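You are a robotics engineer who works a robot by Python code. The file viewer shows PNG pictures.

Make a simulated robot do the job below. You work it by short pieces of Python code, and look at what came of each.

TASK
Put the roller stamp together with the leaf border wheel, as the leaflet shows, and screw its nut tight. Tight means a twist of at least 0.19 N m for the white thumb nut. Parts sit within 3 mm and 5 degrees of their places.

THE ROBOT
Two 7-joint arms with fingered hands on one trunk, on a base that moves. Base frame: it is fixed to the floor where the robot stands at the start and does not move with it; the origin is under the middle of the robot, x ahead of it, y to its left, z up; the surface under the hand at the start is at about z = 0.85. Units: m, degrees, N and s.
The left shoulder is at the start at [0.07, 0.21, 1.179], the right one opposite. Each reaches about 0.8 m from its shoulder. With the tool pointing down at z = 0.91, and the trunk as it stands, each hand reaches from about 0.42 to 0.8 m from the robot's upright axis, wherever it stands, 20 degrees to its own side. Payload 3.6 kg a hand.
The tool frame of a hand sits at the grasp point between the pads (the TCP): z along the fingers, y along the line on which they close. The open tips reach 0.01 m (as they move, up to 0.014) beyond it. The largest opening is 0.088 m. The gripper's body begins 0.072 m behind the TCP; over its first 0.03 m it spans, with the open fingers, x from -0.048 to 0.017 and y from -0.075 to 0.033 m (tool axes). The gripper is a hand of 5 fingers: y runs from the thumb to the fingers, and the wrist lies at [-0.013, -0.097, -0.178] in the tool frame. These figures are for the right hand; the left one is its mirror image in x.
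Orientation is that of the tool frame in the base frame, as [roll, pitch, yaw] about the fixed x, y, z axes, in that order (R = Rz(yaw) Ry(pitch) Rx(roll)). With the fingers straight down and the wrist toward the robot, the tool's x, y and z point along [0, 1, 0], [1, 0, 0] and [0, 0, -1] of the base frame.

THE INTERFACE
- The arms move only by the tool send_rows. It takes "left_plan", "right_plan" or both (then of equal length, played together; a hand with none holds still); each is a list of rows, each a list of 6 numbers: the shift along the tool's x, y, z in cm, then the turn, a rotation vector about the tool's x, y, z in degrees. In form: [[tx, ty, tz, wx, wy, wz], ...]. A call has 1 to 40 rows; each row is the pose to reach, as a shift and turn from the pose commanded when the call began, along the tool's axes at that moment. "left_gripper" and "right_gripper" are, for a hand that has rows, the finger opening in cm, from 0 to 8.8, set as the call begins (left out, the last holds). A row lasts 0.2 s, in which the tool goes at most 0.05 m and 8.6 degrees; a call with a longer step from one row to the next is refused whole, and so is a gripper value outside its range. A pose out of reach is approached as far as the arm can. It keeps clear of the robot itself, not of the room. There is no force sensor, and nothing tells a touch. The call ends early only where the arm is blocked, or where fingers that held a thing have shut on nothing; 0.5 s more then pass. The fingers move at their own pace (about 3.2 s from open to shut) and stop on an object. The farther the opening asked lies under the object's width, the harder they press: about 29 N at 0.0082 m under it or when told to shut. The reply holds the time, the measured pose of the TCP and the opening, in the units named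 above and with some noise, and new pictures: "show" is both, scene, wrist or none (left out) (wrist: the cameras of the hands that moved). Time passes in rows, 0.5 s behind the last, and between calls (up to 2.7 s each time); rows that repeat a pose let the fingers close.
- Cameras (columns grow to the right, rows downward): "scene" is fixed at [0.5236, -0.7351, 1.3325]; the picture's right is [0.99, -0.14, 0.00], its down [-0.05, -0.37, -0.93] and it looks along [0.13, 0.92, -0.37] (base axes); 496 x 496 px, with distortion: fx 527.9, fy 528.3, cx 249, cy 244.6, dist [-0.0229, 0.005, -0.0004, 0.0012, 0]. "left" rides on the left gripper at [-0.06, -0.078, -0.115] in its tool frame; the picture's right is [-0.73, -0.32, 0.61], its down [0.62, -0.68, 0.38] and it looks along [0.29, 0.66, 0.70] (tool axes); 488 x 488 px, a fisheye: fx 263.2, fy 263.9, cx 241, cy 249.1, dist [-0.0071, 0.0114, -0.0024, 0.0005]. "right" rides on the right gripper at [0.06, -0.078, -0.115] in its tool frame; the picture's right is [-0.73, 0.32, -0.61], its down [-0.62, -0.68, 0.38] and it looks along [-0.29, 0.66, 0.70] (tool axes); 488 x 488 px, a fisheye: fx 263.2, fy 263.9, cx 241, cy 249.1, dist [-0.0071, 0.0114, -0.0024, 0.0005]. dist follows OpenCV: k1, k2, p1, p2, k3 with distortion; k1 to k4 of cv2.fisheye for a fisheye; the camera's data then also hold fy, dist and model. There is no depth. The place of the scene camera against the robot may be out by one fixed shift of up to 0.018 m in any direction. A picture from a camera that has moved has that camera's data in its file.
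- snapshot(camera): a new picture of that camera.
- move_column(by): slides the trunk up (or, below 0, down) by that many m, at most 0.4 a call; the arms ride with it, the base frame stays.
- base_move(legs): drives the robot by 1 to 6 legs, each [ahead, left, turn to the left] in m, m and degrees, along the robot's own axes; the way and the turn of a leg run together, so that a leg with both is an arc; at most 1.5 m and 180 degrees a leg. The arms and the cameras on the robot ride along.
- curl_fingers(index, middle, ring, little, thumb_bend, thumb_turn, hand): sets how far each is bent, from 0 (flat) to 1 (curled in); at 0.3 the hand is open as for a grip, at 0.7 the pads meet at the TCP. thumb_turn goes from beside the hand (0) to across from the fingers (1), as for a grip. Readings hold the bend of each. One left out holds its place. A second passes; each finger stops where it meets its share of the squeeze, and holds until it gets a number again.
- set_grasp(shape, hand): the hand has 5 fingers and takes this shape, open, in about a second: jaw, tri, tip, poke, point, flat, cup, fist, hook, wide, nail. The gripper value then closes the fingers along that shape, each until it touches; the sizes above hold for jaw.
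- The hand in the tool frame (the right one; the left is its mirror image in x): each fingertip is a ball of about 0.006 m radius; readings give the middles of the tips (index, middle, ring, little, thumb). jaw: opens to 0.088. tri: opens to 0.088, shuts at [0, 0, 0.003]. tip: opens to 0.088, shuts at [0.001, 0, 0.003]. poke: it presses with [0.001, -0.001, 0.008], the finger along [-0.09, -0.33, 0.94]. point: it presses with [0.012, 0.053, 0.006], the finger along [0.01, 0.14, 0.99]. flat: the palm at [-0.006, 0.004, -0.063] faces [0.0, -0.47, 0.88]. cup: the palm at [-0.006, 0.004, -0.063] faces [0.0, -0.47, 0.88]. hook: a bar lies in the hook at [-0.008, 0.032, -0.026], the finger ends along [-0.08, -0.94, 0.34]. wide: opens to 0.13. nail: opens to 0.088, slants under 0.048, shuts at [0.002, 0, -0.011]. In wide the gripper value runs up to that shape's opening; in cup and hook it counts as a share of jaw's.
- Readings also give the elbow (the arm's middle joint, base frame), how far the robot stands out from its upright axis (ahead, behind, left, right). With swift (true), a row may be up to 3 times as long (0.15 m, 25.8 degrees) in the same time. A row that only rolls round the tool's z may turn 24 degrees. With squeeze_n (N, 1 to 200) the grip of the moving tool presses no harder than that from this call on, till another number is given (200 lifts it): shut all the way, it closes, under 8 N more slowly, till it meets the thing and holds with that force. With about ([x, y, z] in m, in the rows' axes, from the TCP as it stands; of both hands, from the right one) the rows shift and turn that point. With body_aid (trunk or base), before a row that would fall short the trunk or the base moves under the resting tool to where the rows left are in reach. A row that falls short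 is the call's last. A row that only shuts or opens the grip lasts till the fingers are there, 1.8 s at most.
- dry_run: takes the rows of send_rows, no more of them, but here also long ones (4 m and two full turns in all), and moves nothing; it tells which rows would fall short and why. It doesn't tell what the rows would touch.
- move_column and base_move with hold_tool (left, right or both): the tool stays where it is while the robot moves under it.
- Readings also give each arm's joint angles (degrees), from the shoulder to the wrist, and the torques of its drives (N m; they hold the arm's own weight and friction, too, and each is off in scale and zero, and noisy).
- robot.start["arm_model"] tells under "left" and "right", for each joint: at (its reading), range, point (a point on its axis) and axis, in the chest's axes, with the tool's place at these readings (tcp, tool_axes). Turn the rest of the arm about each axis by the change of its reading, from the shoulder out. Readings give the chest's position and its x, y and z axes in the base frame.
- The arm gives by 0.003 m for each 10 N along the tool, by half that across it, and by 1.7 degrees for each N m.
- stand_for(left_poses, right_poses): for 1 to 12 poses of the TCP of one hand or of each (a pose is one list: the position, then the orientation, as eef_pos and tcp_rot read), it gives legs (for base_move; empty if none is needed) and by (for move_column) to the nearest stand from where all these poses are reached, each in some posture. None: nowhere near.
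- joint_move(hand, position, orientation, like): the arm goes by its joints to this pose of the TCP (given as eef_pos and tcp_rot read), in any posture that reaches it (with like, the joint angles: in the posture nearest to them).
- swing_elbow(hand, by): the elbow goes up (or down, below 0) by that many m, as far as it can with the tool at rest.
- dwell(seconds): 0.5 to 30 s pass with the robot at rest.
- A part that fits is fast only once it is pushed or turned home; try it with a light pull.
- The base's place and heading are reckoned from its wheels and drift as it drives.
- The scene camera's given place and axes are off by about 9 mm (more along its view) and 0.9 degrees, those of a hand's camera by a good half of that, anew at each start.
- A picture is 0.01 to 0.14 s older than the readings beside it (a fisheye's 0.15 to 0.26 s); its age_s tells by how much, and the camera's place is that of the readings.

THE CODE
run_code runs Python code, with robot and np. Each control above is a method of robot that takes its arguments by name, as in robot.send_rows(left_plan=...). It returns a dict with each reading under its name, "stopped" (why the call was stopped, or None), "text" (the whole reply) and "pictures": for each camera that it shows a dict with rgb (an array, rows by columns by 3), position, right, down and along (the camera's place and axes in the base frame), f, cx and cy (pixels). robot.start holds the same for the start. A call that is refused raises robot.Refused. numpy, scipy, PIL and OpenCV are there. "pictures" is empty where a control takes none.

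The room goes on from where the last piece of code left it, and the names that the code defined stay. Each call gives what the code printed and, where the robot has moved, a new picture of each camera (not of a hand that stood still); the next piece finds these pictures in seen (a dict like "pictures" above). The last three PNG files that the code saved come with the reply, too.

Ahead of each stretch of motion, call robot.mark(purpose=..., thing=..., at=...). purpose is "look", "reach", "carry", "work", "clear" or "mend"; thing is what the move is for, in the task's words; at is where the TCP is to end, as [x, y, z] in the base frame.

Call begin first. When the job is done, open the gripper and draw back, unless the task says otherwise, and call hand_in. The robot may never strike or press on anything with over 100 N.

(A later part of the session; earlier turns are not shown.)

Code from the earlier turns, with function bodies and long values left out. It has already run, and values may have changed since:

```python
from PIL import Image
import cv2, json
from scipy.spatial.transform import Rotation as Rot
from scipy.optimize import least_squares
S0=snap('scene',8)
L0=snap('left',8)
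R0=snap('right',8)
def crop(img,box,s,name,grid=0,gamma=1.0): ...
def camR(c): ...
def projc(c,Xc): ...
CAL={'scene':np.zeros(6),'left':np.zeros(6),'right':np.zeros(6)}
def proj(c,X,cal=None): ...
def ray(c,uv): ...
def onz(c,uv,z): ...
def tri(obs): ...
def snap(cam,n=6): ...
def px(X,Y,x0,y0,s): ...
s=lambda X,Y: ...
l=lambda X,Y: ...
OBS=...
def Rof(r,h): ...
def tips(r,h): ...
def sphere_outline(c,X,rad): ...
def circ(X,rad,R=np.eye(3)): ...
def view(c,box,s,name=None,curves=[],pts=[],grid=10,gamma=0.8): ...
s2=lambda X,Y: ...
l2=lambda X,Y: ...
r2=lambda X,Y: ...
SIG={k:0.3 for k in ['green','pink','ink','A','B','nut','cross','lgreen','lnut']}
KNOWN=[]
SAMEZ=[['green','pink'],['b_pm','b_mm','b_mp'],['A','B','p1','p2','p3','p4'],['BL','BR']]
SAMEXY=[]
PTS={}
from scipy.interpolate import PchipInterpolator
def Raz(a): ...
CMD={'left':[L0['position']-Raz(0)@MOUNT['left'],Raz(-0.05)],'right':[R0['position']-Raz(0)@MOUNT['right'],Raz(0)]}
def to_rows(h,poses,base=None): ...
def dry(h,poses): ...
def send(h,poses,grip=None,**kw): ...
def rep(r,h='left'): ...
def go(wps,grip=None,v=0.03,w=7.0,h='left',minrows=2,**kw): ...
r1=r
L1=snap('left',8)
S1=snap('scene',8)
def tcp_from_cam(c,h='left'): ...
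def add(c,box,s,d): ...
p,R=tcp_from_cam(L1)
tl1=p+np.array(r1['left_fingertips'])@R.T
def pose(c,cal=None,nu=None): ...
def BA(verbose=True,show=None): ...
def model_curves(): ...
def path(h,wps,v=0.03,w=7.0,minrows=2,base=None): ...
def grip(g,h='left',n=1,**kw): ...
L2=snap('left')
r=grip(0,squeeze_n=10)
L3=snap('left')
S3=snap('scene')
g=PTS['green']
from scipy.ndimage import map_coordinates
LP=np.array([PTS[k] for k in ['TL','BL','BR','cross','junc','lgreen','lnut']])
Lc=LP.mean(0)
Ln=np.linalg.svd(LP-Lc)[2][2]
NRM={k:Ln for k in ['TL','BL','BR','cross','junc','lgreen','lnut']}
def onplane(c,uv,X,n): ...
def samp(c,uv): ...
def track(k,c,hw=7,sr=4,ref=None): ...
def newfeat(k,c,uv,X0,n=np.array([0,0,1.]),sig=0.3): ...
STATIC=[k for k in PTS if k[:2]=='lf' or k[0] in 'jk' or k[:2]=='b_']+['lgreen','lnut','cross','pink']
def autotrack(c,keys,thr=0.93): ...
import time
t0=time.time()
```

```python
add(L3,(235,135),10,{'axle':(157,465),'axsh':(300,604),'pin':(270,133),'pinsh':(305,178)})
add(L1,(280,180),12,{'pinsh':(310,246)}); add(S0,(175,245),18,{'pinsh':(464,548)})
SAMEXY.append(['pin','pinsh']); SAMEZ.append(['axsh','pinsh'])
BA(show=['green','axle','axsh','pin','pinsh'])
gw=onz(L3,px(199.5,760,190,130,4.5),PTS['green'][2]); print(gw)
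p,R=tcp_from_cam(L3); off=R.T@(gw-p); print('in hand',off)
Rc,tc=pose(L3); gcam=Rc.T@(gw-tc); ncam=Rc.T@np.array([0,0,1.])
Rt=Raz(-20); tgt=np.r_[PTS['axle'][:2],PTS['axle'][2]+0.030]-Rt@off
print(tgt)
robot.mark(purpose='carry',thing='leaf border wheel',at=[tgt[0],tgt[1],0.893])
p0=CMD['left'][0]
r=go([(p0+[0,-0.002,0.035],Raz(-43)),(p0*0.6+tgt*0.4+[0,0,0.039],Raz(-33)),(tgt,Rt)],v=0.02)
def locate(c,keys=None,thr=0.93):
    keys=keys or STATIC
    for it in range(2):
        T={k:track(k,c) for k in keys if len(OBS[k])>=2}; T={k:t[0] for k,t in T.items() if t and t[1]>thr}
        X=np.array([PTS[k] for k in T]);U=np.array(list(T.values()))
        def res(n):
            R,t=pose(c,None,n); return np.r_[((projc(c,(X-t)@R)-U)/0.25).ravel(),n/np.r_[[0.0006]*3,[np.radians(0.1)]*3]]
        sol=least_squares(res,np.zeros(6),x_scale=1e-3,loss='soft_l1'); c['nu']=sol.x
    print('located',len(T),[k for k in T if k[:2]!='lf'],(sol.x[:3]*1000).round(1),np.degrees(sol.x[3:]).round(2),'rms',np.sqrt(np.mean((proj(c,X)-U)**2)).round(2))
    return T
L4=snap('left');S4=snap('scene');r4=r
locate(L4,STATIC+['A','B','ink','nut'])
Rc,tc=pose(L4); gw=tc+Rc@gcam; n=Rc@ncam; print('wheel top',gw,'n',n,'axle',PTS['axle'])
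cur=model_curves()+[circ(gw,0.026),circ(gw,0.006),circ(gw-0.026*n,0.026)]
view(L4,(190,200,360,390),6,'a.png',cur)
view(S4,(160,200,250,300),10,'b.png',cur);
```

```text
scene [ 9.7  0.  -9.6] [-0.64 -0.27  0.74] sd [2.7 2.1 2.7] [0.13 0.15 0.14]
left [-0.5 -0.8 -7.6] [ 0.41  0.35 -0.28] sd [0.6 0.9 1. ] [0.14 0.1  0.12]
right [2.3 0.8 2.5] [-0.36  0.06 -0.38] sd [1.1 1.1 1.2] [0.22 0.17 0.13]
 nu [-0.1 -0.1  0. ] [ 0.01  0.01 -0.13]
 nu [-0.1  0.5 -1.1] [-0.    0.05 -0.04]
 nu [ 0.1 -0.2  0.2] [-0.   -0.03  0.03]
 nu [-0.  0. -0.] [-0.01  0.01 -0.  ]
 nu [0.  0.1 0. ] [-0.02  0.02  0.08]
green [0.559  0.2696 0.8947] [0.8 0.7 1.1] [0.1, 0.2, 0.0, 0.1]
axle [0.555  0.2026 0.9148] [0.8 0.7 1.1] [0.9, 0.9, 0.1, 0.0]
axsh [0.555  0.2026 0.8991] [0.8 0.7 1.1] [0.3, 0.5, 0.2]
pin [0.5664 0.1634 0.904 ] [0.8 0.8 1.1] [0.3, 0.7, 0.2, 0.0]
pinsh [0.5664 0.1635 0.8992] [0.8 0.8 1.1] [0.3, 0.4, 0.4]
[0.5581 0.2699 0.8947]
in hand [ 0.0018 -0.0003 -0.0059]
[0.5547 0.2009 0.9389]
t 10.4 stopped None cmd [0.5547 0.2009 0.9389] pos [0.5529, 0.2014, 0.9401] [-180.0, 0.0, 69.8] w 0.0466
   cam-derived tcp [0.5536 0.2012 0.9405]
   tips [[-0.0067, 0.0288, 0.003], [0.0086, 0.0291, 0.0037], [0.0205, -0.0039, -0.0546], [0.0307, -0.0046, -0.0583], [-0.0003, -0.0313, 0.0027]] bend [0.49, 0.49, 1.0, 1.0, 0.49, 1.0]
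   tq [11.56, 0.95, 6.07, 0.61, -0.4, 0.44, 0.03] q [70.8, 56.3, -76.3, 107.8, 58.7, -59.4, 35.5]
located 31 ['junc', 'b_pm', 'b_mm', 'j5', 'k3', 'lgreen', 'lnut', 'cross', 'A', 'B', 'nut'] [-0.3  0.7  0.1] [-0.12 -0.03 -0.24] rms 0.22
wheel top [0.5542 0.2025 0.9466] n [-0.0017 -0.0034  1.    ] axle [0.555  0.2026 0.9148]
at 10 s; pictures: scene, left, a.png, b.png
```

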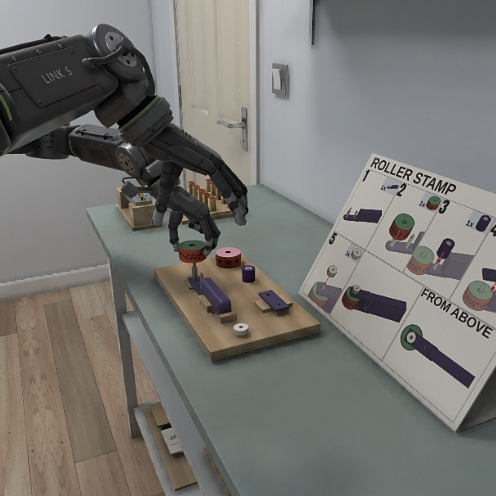

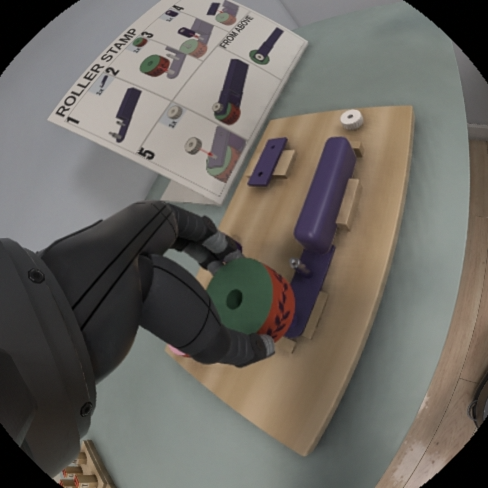

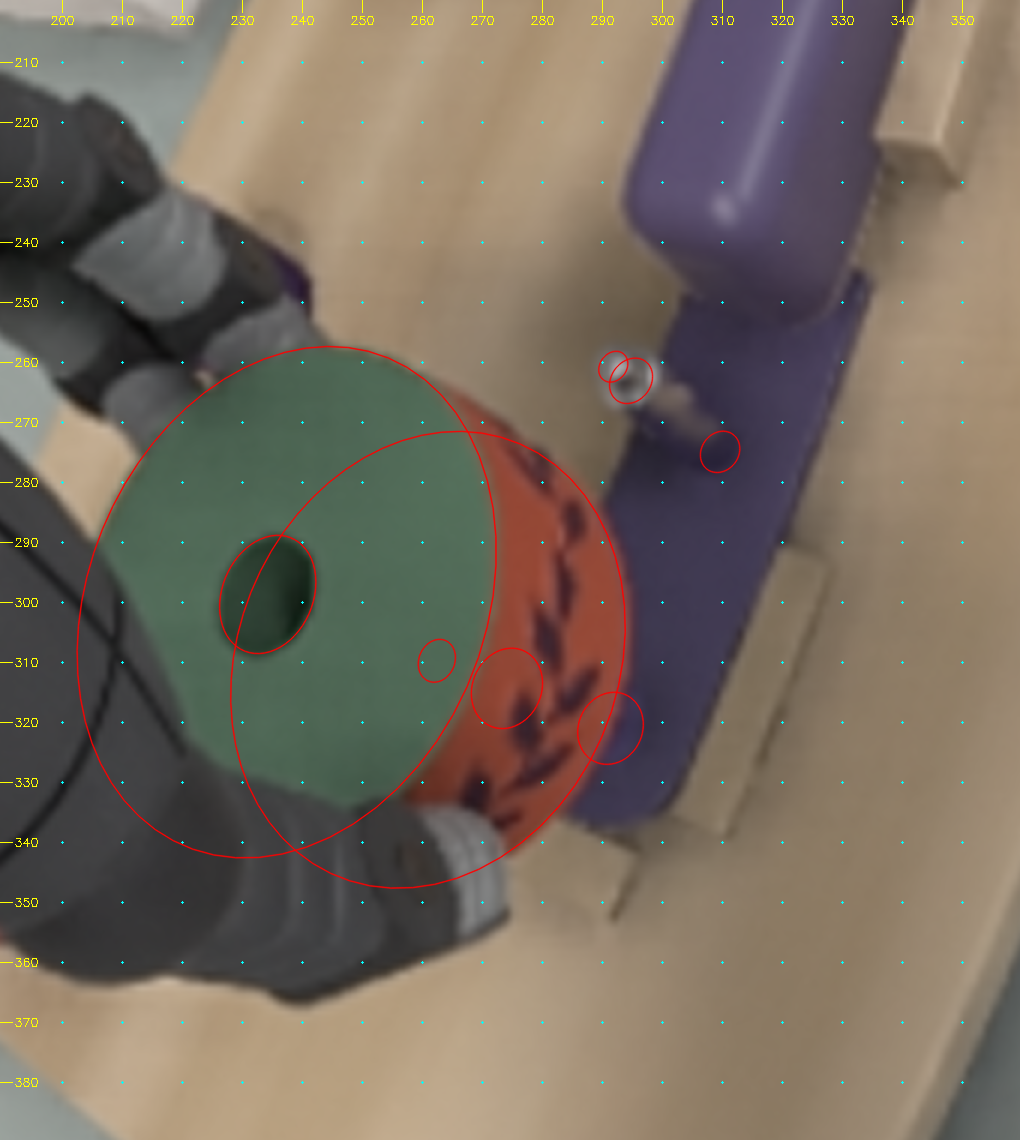

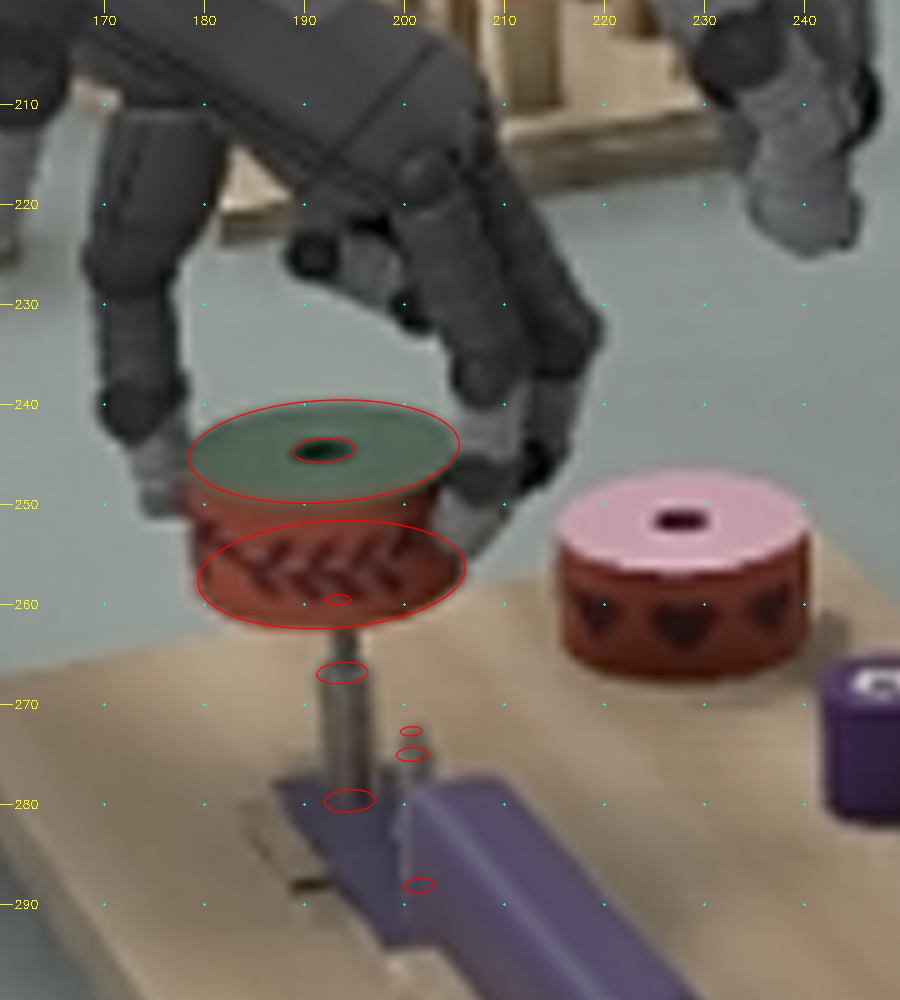

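```python
p0=CMD['left'][0].copy()
r=go([(p0+[0.0011,0.0001,-0.012],Rt),(p0+[0.0011,0.0001,-0.028],Rt)],v=0.007)
L5=snap('left');S5=snap('scene')
locate(L5,STATIC+['A','B','nut'])
Rc,tc=pose(L5); gw=tc+Rc@gcam; n=Rc@ncam; print('wheel top',gw,'n',n,'axle',PTS['axle'])
cur=model_curves()+[circ(gw,0.026),circ(gw,0.006),circ(gw-0.026*n,0.026)]
view(L5,(190,200,360,390),6,'a.png',cur)
view(S5,(160,200,250,300),10,'b.png',cur);
```

```text
t 12.0 stopped None cmd [0.5558 0.201  0.9109] pos [0.5559, 0.2002, 0.913] [-180.0, 0.0, 69.8] w 0.0459
   cam-derived tcp [0.554  0.2004 0.9118]
   tips [[-0.0067, 0.0288, 0.003], [0.0083, 0.0277, 0.0032], [0.0205, -0.0039, -0.0546], [0.0307, -0.0046, -0.0583], [0.0012, -0.0309, 0.002]] bend [0.49, 0.5, 1.0, 1.0, 0.49, 1.0]
   tq [11.01, 0.7, 5.7, 1.66, -0.08, 0.75, 0.05] q [67.6, 55.5, -77.2, 106.0, 55.5, -56.3, 35.9]
located 29 ['junc', 'b_pm', 'b_mm', 'j5', 'k1', 'lgreen', 'lnut', 'cross', 'A', 'B', 'nut'] [0.6 0.4 0.5] [-0.04 -0.05 -0.02] rms 0.37
wheel top [0.5552 0.2019 0.9182] n [ 0.0001 -0.0038  1.    ] axle [0.555  0.2026 0.9148]
at 12 s; pictures: scene, left, a.png, b.png
```

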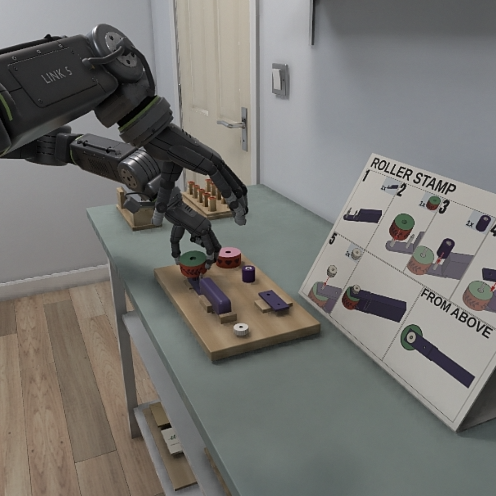

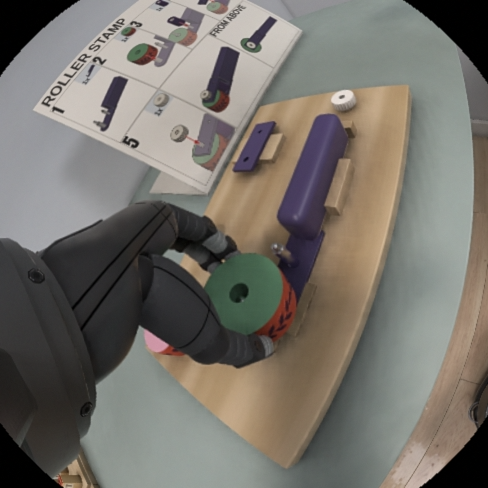

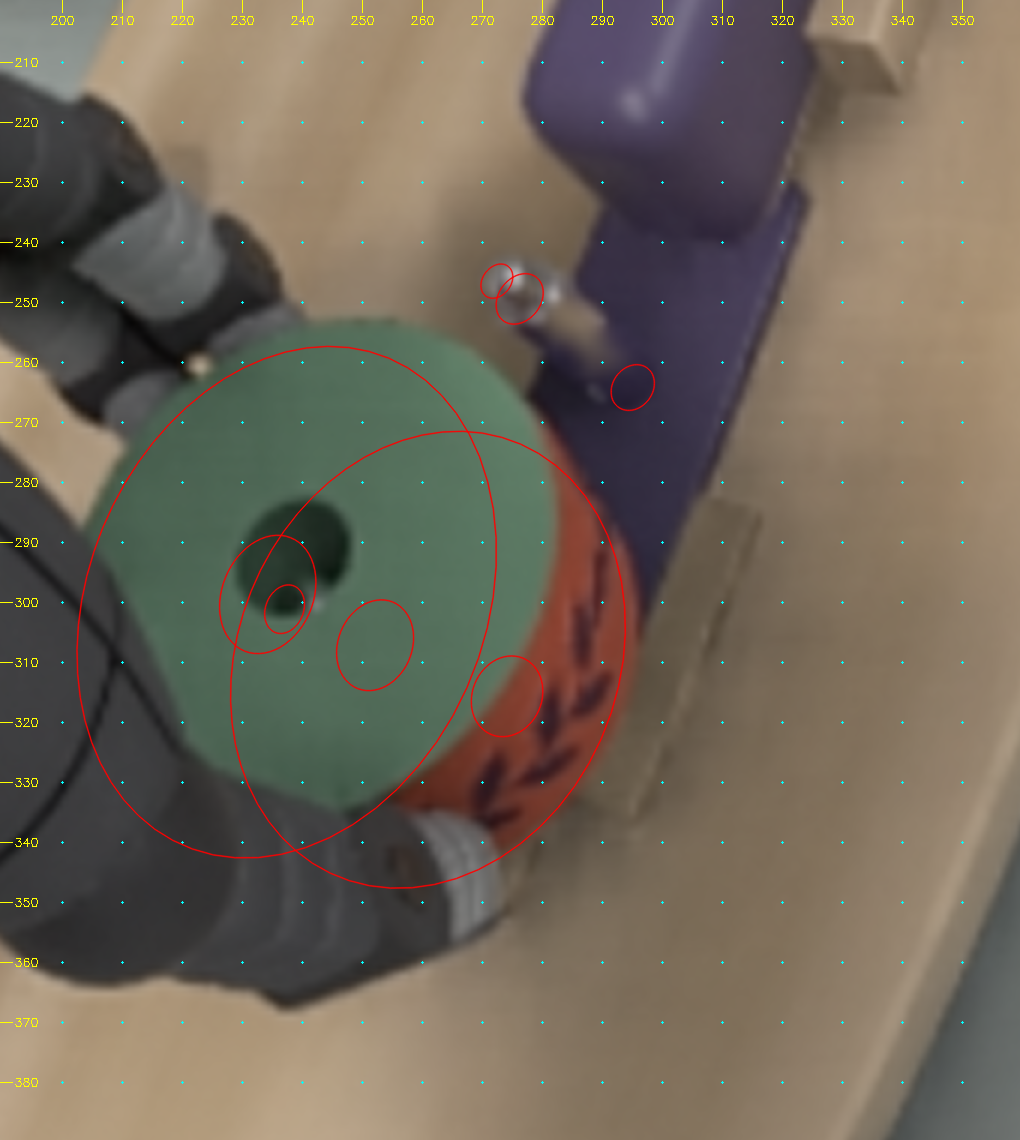

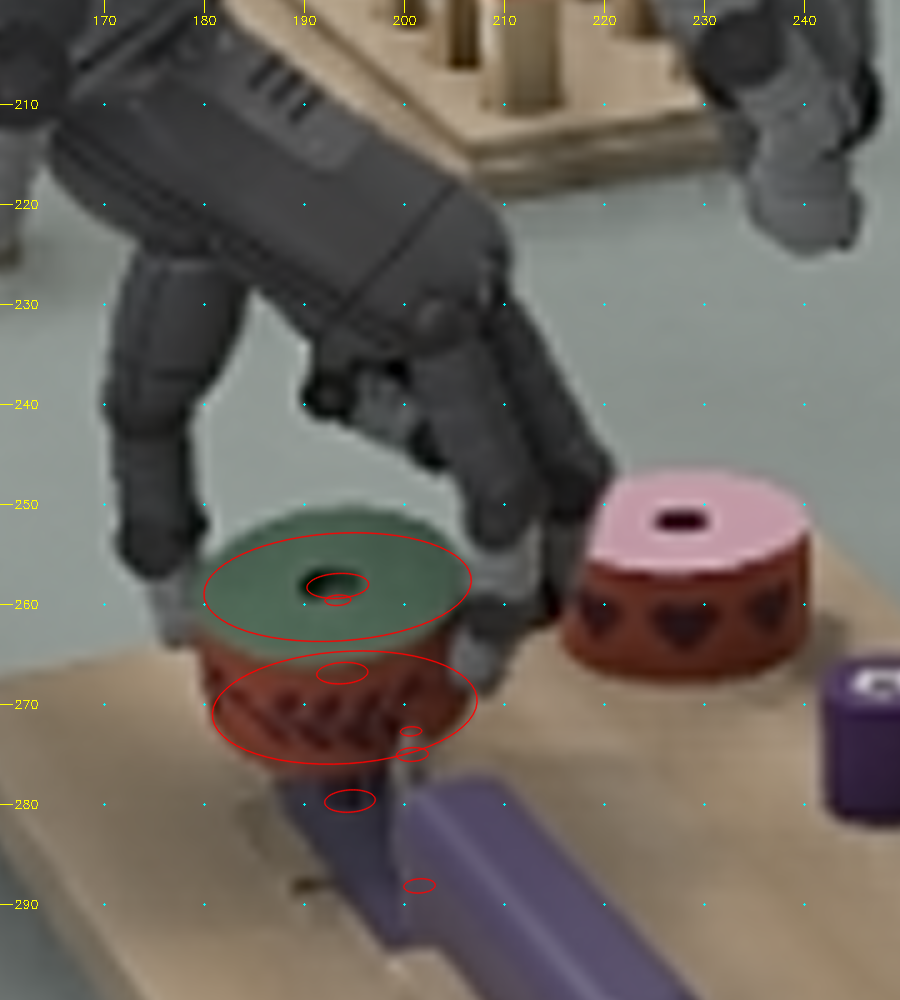

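```python
from scipy.ndimage import gaussian_filter1d
def frame(n):
    n=n/np.linalg.norm(n); a=np.cross([0,1,0],n);a/=np.linalg.norm(a); return np.c_[a,np.cross(n,a),n]
def circn(X,rad,n,N=180):
    F=frame(np.array(n,float));th=np.linspace(0,2*np.pi,N+1); return np.array(X)+rad*(np.outer(np.cos(th),F[:,0])+np.outer(np.sin(th),F[:,1]))
def dist_curve(U,P):
    U=np.atleast_2d(U); A=P[:-1];D=P[1:]-A; L2_=(D**2).sum(1)+1e-12
    W=U[:,None]-A[None]; t=np.clip((W*D).sum(2)/L2_,0,1); E=W-t[...,None]*D; d=np.linalg.norm(E,axis=2); i=d.argmin(1); ar=np.arange(len(U))
    return np.sign(D[i,0]*E[ar,i,1]-D[i,1]*E[ar,i,0])*d[ar,i]
def refine(c,U,P,sr=2.0):
    out=[]
    for u in np.atleast_2d(U):
        i=np.linalg.norm((P[:-1]+P[1:])/2-u,axis=1).argmin(); d=P[i+1]-P[i]; nn=np.array([-d[1],d[0]])/np.linalg.norm(d)
        t=np.arange(-sr-1.5,sr+1.51,0.1); V=samp(c,u+np.outer(t,nn)); G=np.linalg.norm(gaussian_filter1d(V,5,axis=0,order=1),axis=1); G[abs(t)>sr]=0
        out.append(u+t[G.argmax()]*nn)
    return np.array(out)
def fitmodel(model,x0,data,prior=None,sr=1.5):
    # data: list of (cam,curve name,pixels)
    def res(x):
        M=model(x); o=[dist_curve(U,proj(c,M[k]))/0.3 for c,k,U in data]
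        if prior: o.append(prior(x))
        return np.concatenate(o)
    sol=least_squares(res,x0,x_scale=1e-3,loss='soft_l1')
    if sr:
        M=model(sol.x); data=[(c,k,refine(c,U,proj(c,M[k]),sr)) for c,k,U in data]
        sol=least_squares(res,sol.x,x_scale=1e-3,loss='soft_l1')
    print('fit',sol.x,'sd',np.sqrt(np.diag(np.linalg.pinv(sol.jac.T@sol.jac))),'rms px',0.3*np.sqrt(np.mean(sol.fun**2)))
    return sol.x
def PX(L,x0,y0,s): return np.array([px(X,Y,x0,y0,s) for X,Y in L])
def wheel(x):
    n=np.array([x[3],x[4],1]);n/=np.linalg.norm(n)
    return {'top':circn(x[:3],0.0258,n),'hole':circn(x[:3],0.006,n),'bot':circn(x[:3]-0.026*n,0.0262,n),'bh':circn(x[:3]-0.026*n,0.006,n)}
data=[(L5,'top',PX([(85,520),(130,450),(220,362),(300,325),(370,319),(440,335),(500,375),(535,420),(558,500),(548,600),(510,690),(450,760),(410,790)],190,200,6)),
(L5,'hole',PX([(236,565),(260,520),(300,499),(335,510),(351,545),(335,588),(280,616),(245,598)],190,200,6)),
(L5,'bot',PX([(638,630),(625,710),(590,780),(545,828)],190,200,6)),
(S5,'top',PX([(250,530),(300,512),(360,508),(420,523),(220,635),(270,658),(330,661),(400,645),(440,620)],160,200,10)),
(S5,'bot',PX([(240,760),(290,778),(380,772),(450,738)],160,200,10))]
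xw=fitmodel(wheel,np.r_[gw,0,-0.15],data)
M=wheel(xw);print('bottom',M['bot'][:-1].mean(0))
view(L5,(190,200,360,390),6,'a.png',list(M.values())+model_curves())
view(S5,(160,200,250,300),10,'b.png',list(M.values())+model_curves());
p,R=tcp_from_cam(L5);print(p+L5['nu'][:3]+np.array(r['left_fingertips'])@R.T)
d=(S5['rgb']-S0['rgb'])*3+128; crop(d,(140,230,330,370),6,'c.png');
```

```text
fit [ 0.5524  0.1965  0.9212 -0.0796 -0.2021] sd [0.0002 0.0001 0.0002 0.0054 0.0098] rms px 0.38941500835035237
bottom [0.5544 0.2017 0.8958]
[[0.5793 0.1842 0.9091]
 [0.5835 0.1986 0.9089]
 [0.5582 0.2209 0.9669]
 [0.5611 0.2307 0.9706]
 [0.5261 0.2124 0.9103]]
at 12 s; pictures: a.png, b.png, c.png
```

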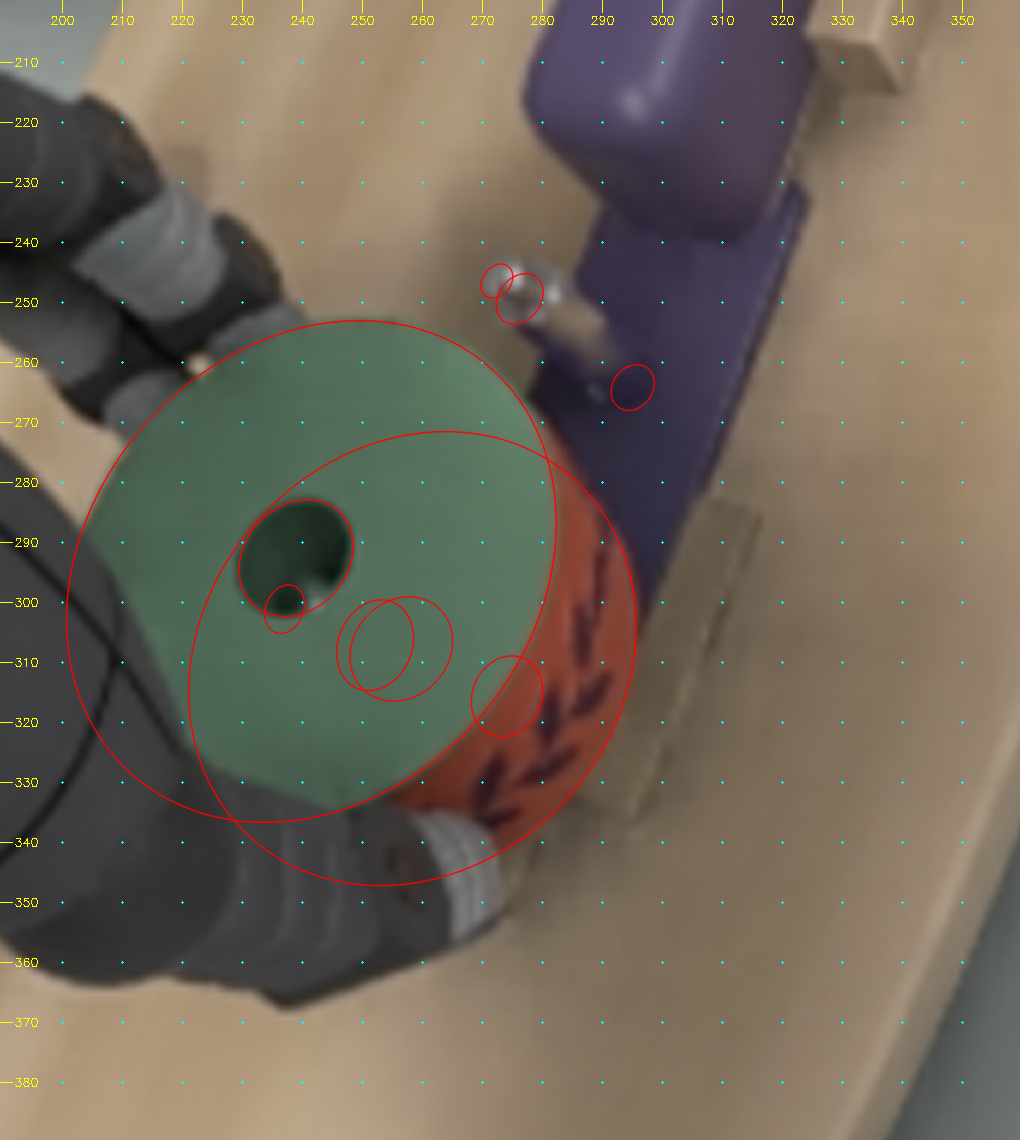

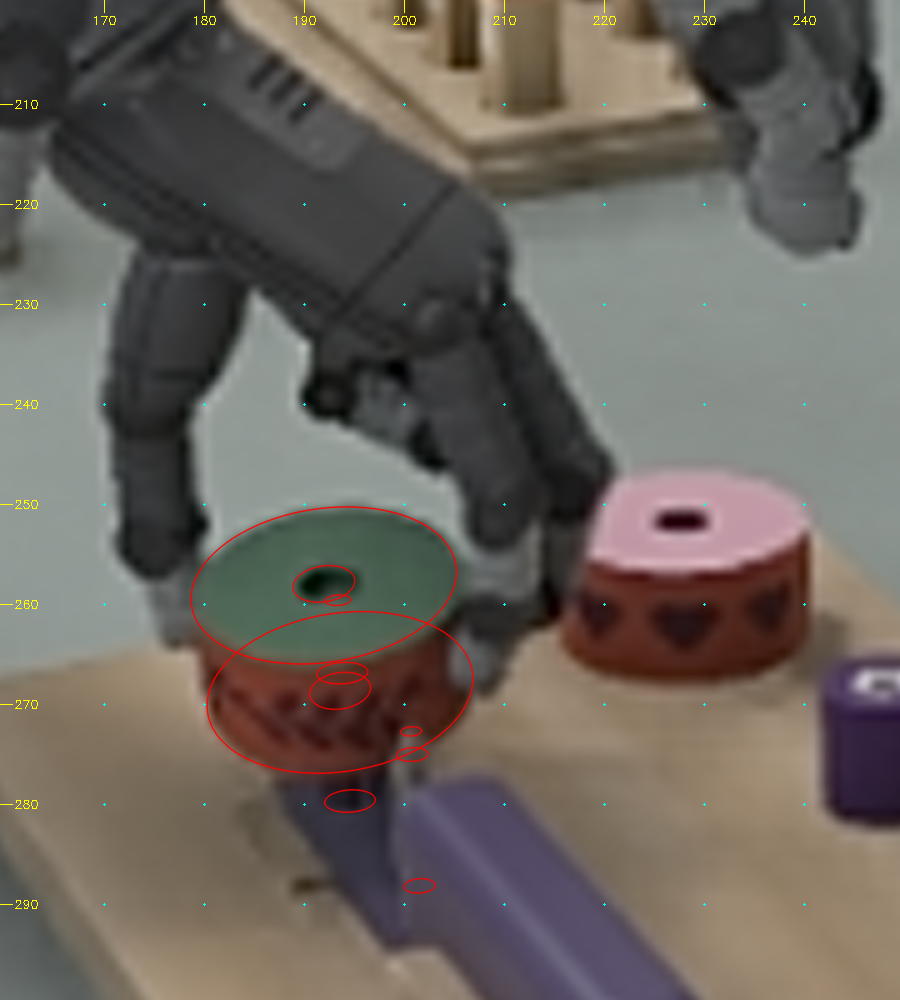

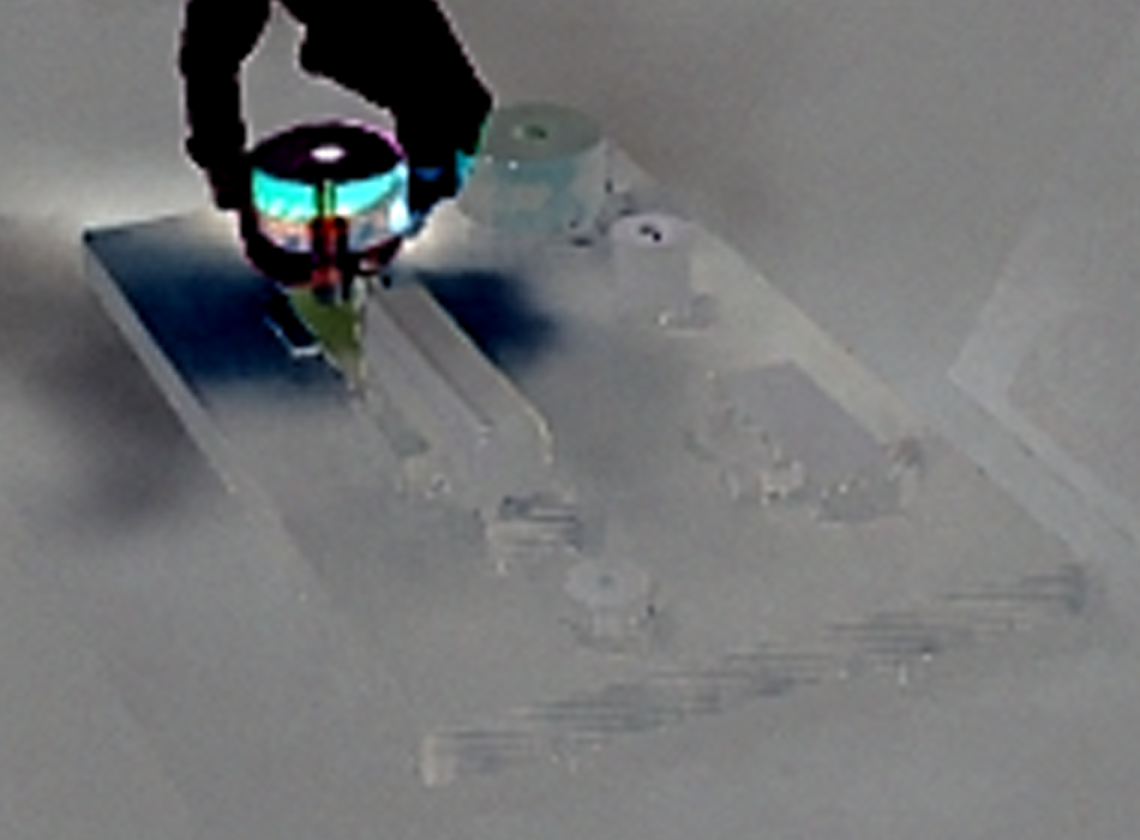

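```python
for c in [L4,L5]:
    print(autotrack(c,[k for k in STATIC if len(OBS[k])>1]+['A','B','nut']))
    print([(k,(uv-proj(c,PTS[k])[0]).round(1).tolist()) for k in OBS for cc,uv in OBS[k] if cc is c])
BA(show=['green','axle','axsh','pin','pinsh','A','B','nut','j5','k1','k3','b_mm','b_pm'])
def model_curves():
    a=PTS['axle'];b=PTS['pin'];zs=PTS['axsh'][2]
    return [circ(a,0.0025),circ([*a[:2],zs],0.0055),circ([*a[:2],zs-0.027],0.0055),circ(b,0.002),circ([*b[:2],zs],0.004),circ([*b[:2],zs-0.027],0.004)]
a=view(L4,(280,240,340,300),10,None,model_curves(),grid=5,gamma=0.6);b=view(L5,(265,225,325,285),10,None,model_curves(),grid=5,gamma=0.6)
c_=view(L2,(245,135,305,195),10,None,model_curves(),grid=5,gamma=0.6);d=view(L1,(280,180,340,240),10,None,model_curves(),grid=5,gamma=0.6)
Image.fromarray(np.vstack([np.hstack([a,b]),np.hstack([c_,d])])).save('a.png')
```

```text
['junc', 'b_pm', 'b_mm', 'lf0', 'lf1', 'lf2', 'lf4', 'lf5', 'lf6', 'lf7', 'lf8', 'lf9', 'lf10', 'lf11', 'lf12', 'lf13', 'lf14', 'lf15', 'lf16', 'lf17', 'lf19', 'lf20', 'lf21', 'j5', 'k3', 'lgreen', 'lnut', 'cross', 'A', 'B', 'nut']
[('A', [-0.0, -0.5]), ('B', [-0.2, -0.3]), ('nut', [-0.2, -0.1]), ('cross', [-0.2, 0.1]), ('junc', [0.5, 0.3]), ('b_pm', [0.8, -0.4]), ('b_mm', [-0.3, 0.4]), ('lgreen', [0.0, 0.0]), ('lnut', [-0.2, -0.2]), ('lf0', [0.1, -0.1]), ('lf1', [0.0, 0.0]), ('lf2', [0.0, 0.0]), ('lf4', [-0.1, -0.1]), ('lf5', [-0.2, 0.0]), ('lf6', [-0.1, -0.0]), ('lf7', [0.0, 0.1]), ('lf8', [-0.1, 0.1]), ('lf9', [0.0, 0.1]), ('lf10', [-0.0, 0.1]), ('lf11', [0.0, -0.0]), ('lf12', [-0.1, -0.0]), ('lf13', [-0.1, 0.0]), ('lf14', [0.1, -0.0]), ('lf15', [0.0, 0.0]), ('lf16', [0.0, 0.0]), ('lf17', [-0.0, 0.1]), ('lf19', [-0.0, 0.1]), ('lf20', [-0.2, -0.1]), ('lf21', [-0.0, -0.0]), ('j5', [0.3, 0.1]), ('k3',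 [0.6, 0.3])]
['junc', 'b_pm', 'b_mm', 'lf0', 'lf1', 'lf2', 'lf4', 'lf5', 'lf6', 'lf7', 'lf8', 'lf10', 'lf11', 'lf12', 'lf13', 'lf14', 'lf15', 'lf16', 'lf17', 'lf20', 'lf21', 'j5', 'k1', 'k3', 'lgreen', 'lnut', 'cross', 'A', 'B', 'nut']
[('A', [0.1, -0.2]), ('B', [-0.2, -0.1]), ('nut', [-0.0, 0.2]), ('cross', [-0.3, 0.1]), ('junc', [0.5, 0.1]), ('b_pm', [1.7, -0.5]), ('b_mm', [-0.1, 0.6]), ('lgreen', [0.1, 0.1]), ('lnut', [-0.1, -0.1]), ('lf0', [0.0, -0.0]), ('lf1', [0.0, -0.0]), ('lf2', [0.0, -0.0]), ('lf4', [-0.1, 0.0]), ('lf5', [-0.0, 0.1]), ('lf6', [-0.0, 0.0]), ('lf7', [0.1, 0.1]), ('lf8', [0.0, 0.1]), ('lf10', [0.0, 0.1]), ('lf11', [0.0, -0.0]), ('lf12', [-0.1, 0.0]), ('lf13', [0.1, -0.1]), ('lf14', [0.0, -0.0]), ('lf15', [-0.1, -0.0]), ('lf16', [0.1, 0.0]), ('lf17', [0.0, -0.0]), ('lf20', [-0.1, 0.0]), ('lf21', [-0.0, -0.0]), ('j5', [1.4, -0.5]), ('k1', [-0.1, 0.3]), ('k3', [1.2, 0.7])]
scene [  9.9   0.1 -10.7] [-0.66 -0.27  0.8 ] sd [2.6 2.  2.2] [0.12 0.15 0.13]
left [-0.6 -1.  -7.7] [ 0.44  0.41 -0.27] sd [0.6 0.8 0.9] [0.13 0.09 0.11]
right [2.5 1.  2.8] [-0.4   0.06 -0.36] sd [1.  1.1 1.1] [0.21 0.16 0.13]
 nu [-0.  -0.1 -0. ] [ 0.04  0.03 -0.1 ]
 nu [-0.1  0.5 -1.1] [0.02 0.07 0.  ]
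 nu [ 0.  -0.2  0.1] [ 0.01 -0.01  0.07]
 nu [-0. -0. -0.] [-0.01  0.01 -0.  ]
 nu [-0.   0.1 -0. ] [0.   0.04 0.12]
 nu [-0.4 -0.  -0. ] [-0.04 -0.02 -0.14]
 nu [0.7 0.1 0.3] [-0.01 -0.05  0.03]
green [0.559  0.2694 0.8944] [0.7 0.6 1. ] [0.2, 0.2, 0.0, 0.1]
axle [0.5551 0.2023 0.9146] [0.7 0.7 1.1] [0.9, 0.9, 0.1, 0.0]
axsh [0.5551 0.2023 0.8989] [0.7 0.7 1. ] [0.3, 0.5, 0.3]
pin [0.5664 0.1631 0.9038] [0.7 0.8 1.1] [0.4, 0.7, 0.2, 0.1]
pinsh [0.5664 0.1631 0.899 ] [0.7 0.8 1. ] [0.3, 0.4, 0.4]
A [0.6849 0.0986 0.8807] [0.8 0.7 1. ] [0.2, 0.2, 0.2, 0.1, 0.3, 0.2, 0.3, 0.1]
B [0.6964 0.0598 0.8807] [0.8 0.7 1. ] [0.1, 0.5, 0.1, 0.1, 0.1, 0.2, 0.3, 0.2]
nut [ 0.6204 -0.0033  0.8803] [0.7 0.7 1. ] [0.1, 0.1, 0.1, 0.0, 0.2, 0.2]
j5 [0.5621 0.1306 0.8704] [0.6 0.7 1. ] [0.3, 0.4, 0.2, 0.3, 0.3, 0.7]
k1 [0.657  0.0877 0.8744] [1.2 1.  1.3] [0.2, 0.2, 0.0, 0.1, 0.1]
k3 [0.5587 0.1115 0.8797] [0.7 0.7 1.1] [0.3, 0.3, 0.4, 0.4, 0.4, 0.8]
b_mm [ 0.5664 -0.0503  0.867 ] [0.8 0.9 1. ] [0.7, 0.6, 0.6, 0.2, 0.1, 0.1, 0.3, 0.3]
b_pm [0.7575 0.0051 0.8671] [1.1 1.  1. ] [0.5, 0.7, 0.3, 0.6, 0.3, 1.2]
at 12 s; pictures: a.png
```

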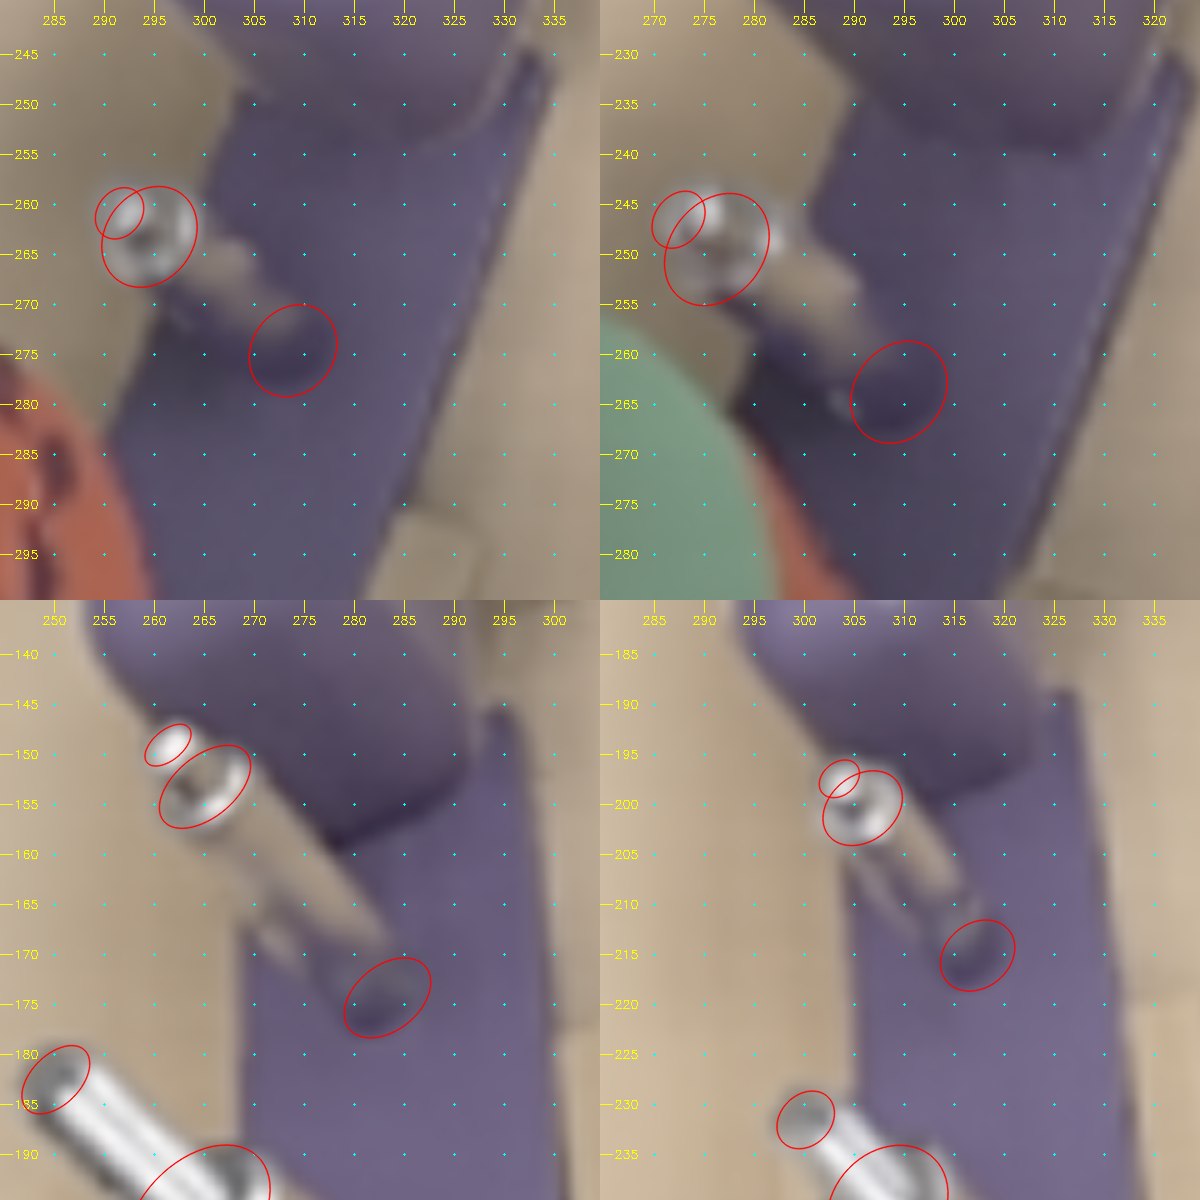

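```python
xw=fitmodel(wheel,xw,data)
n=np.array([xw[3],xw[4],1]);n/=np.linalg.norm(n); bc=xw[:3]-0.026*n; print(bc)
def align(n,to=np.array([0,0,1.])):
    a=np.cross(n,to); s_=np.linalg.norm(a); return Rot.from_rotvec(a/max(s_,1e-12)*np.arctan2(s_,n@to)).as_matrix()
def moved(Q,frm,to,h='left'):
    p,R=CMD[h]; return np.array(to)+Q@(p-frm),Q@R
Q=align(n); to=np.r_[PTS['axle'][:2],bc[2]+0.002]
Rc,tc=pose(L5); gcam=Rc.T@(xw[:3]-tc); ncam=Rc.T@n
tp,tR=moved(Q,bc,to); print(tp)
robot.mark(purpose='mend',thing='leaf border wheel',at=tp.tolist())
r=go([(tp,tR)],v=0.005,w=4)
L6=snap('left');S6=snap('scene')
locate(L6,STATIC+['A','B','nut'])
Rc,tc=pose(L6); gw=tc+Rc@gcam; n=Rc@ncam; print('wheel top',gw,'n',n,'axle',PTS['axle'])
M=wheel(np.r_[gw,n[:2]/n[2]])
view(L6,(190,200,360,390),6,'a.png',list(M.values())+model_curves())
view(S6,(160,200,250,300),10,'b.png',list(M.values())+model_curves());
```

```text
fit [ 0.5524  0.1961  0.9211 -0.0788 -0.2023] sd [0.0002 0.0001 0.0002 0.0054 0.0098] rms px 0.38933277544558076
[0.5544 0.2012 0.8957]
[0.5576 0.205  0.9125]
t 13.4 stopped None cmd [0.5576 0.205  0.9125] pos [0.5573, 0.2046, 0.915] [-179.7, 12.3, 69.9] w 0.0457
   cam-derived tcp [0.5582 0.206  0.9148]
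   tips [[-0.0067, 0.0288, 0.003], [0.0083, 0.0277, 0.0032], [0.0205, -0.0039, -0.0546], [0.0307, -0.0046, -0.0583], [-0.0009, -0.0311, 0.0017]] bend [0.49, 0.5, 1.0, 1.0, 0.5, 0.99]
   tq [11.65, 2.78, 6.34, 0.74, -0.07, 0.66, -0.08] q [65.5, 57.6, -74.2, 100.4, 72.1, -49.0, 26.9]
located 32 ['junc', 'b_pm', 'b_mm', 'b_mp', 'j5', 'k1', 'k3', 'lgreen', 'lnut', 'cross', 'A', 'B', 'nut'] [-1.5 -1.9 -1.9] [ 0.37 -0.21 -0.  ] rms 0.15
wheel top [0.5554 0.202  0.923 ] n [-0.0025 -0.0037  1.    ] axle [0.5551 0.2023 0.9146]
at 13 s; pictures: scene, left, a.png, b.png
```

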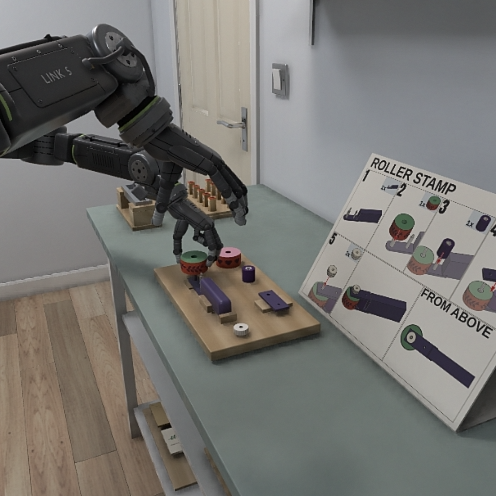

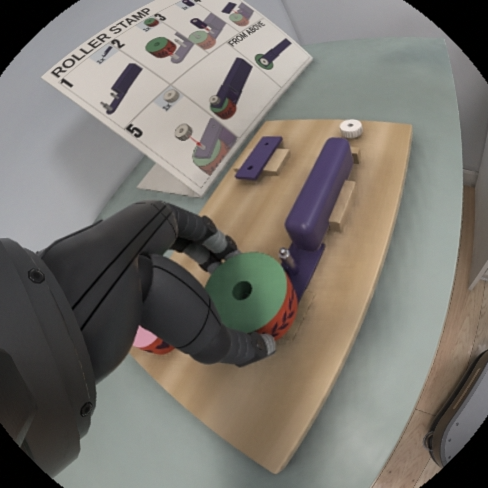

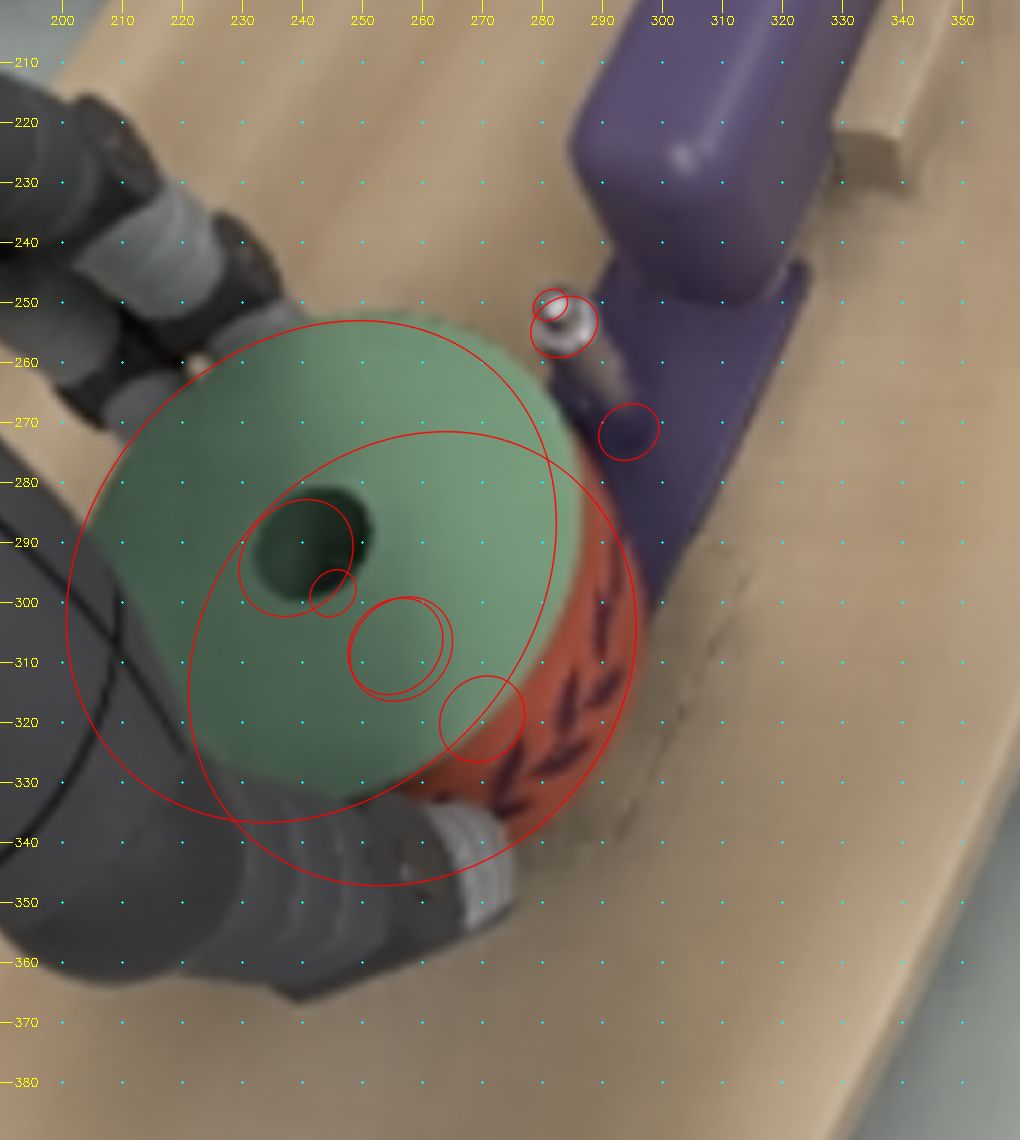

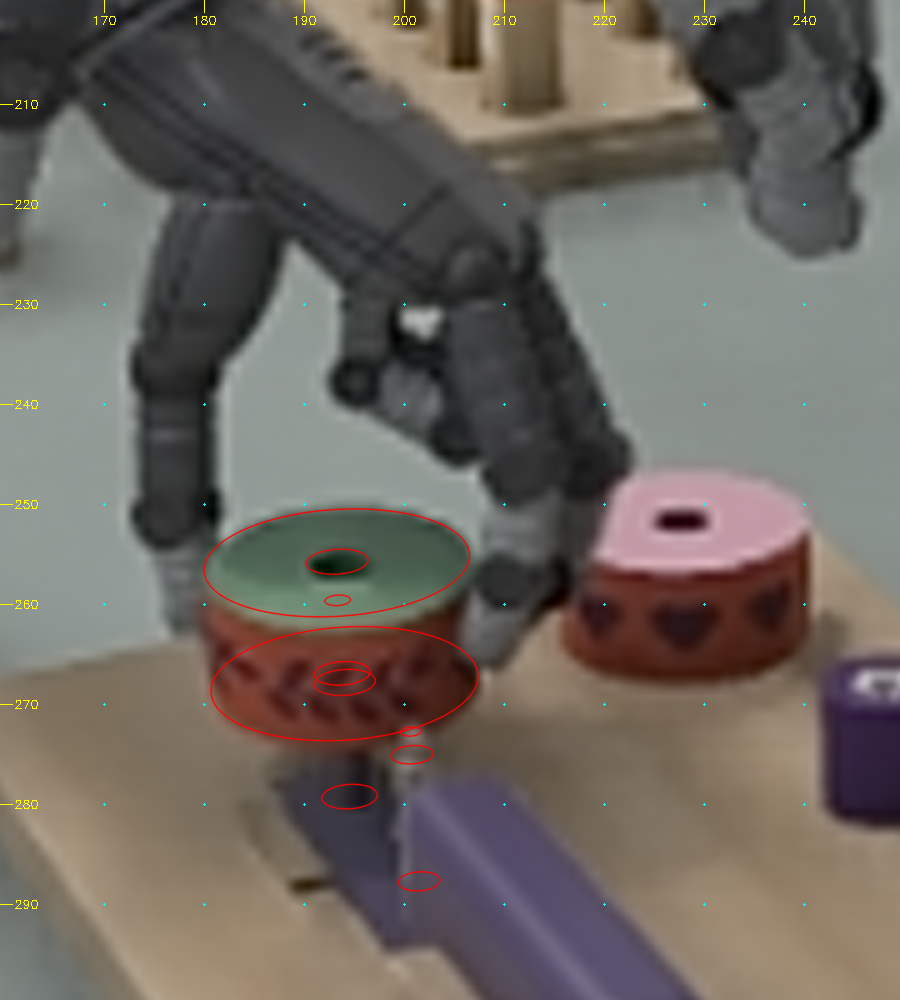

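```python
L6b=snap('left');S6b=snap('scene'); print(L6b['position'],L6['position'],L6b['r']['taken'])
locate(L6b,STATIC+['A','B','nut'])
def wdata(L,S,dS=(0,0)):
    return [(L,'top',PX([(92,520),(135,445),(220,364),(300,322),(380,310),(460,322),(520,358),(565,420),(583,490),(570,590),(520,680),(450,748),(390,785)],190,200,6)),
(L,'hole',PX([(253,555),(275,505),(320,486),(355,495),(372,530),(350,575),(300,600),(262,583)],190,200,6)),
(L,'bot',PX([(650,630),(635,700),(595,770),(545,818)],190,200,6)),
(S,'top',PX([(240,524),(300,508),(360,505),(420,517),(220,608),(270,626),(330,629),(400,618),(450,595)],160,200,10)+dS),
(S,'bot',PX([(240,742),(290,756),(380,752),(450,722)],160,200,10)+dS)]
xw=fitmodel(wheel,np.r_[gw,0,-0.05],wdata(L6b,S6b))
M=wheel(xw);print('bottom',M['bot'][:-1].mean(0))
view(L6b,(190,200,360,390),6,'a.png',list(M.values())+model_curves())
view(S6b,(160,200,250,300),10,'b.png',list(M.values())+model_curves());
```

```text
[0.4737 0.2003 1.0403] [0.4737 0.2003 1.0403] 
located 32 ['junc', 'b_pm', 'b_mm', 'b_mp', 'j5', 'k1', 'k3', 'lgreen', 'lnut', 'cross', 'A', 'B', 'nut'] [-1.5 -1.9 -1.9] [ 0.37 -0.21 -0.  ] rms 0.15
fit [ 0.5549  0.1998  0.923  -0.0085 -0.0795] sd [0.0001 0.0001 0.0002 0.0052 0.0079] rms px 0.4553650633682804
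bottom [0.5551 0.2018 0.8971]
at 13 s; pictures: a.png, b.png
```

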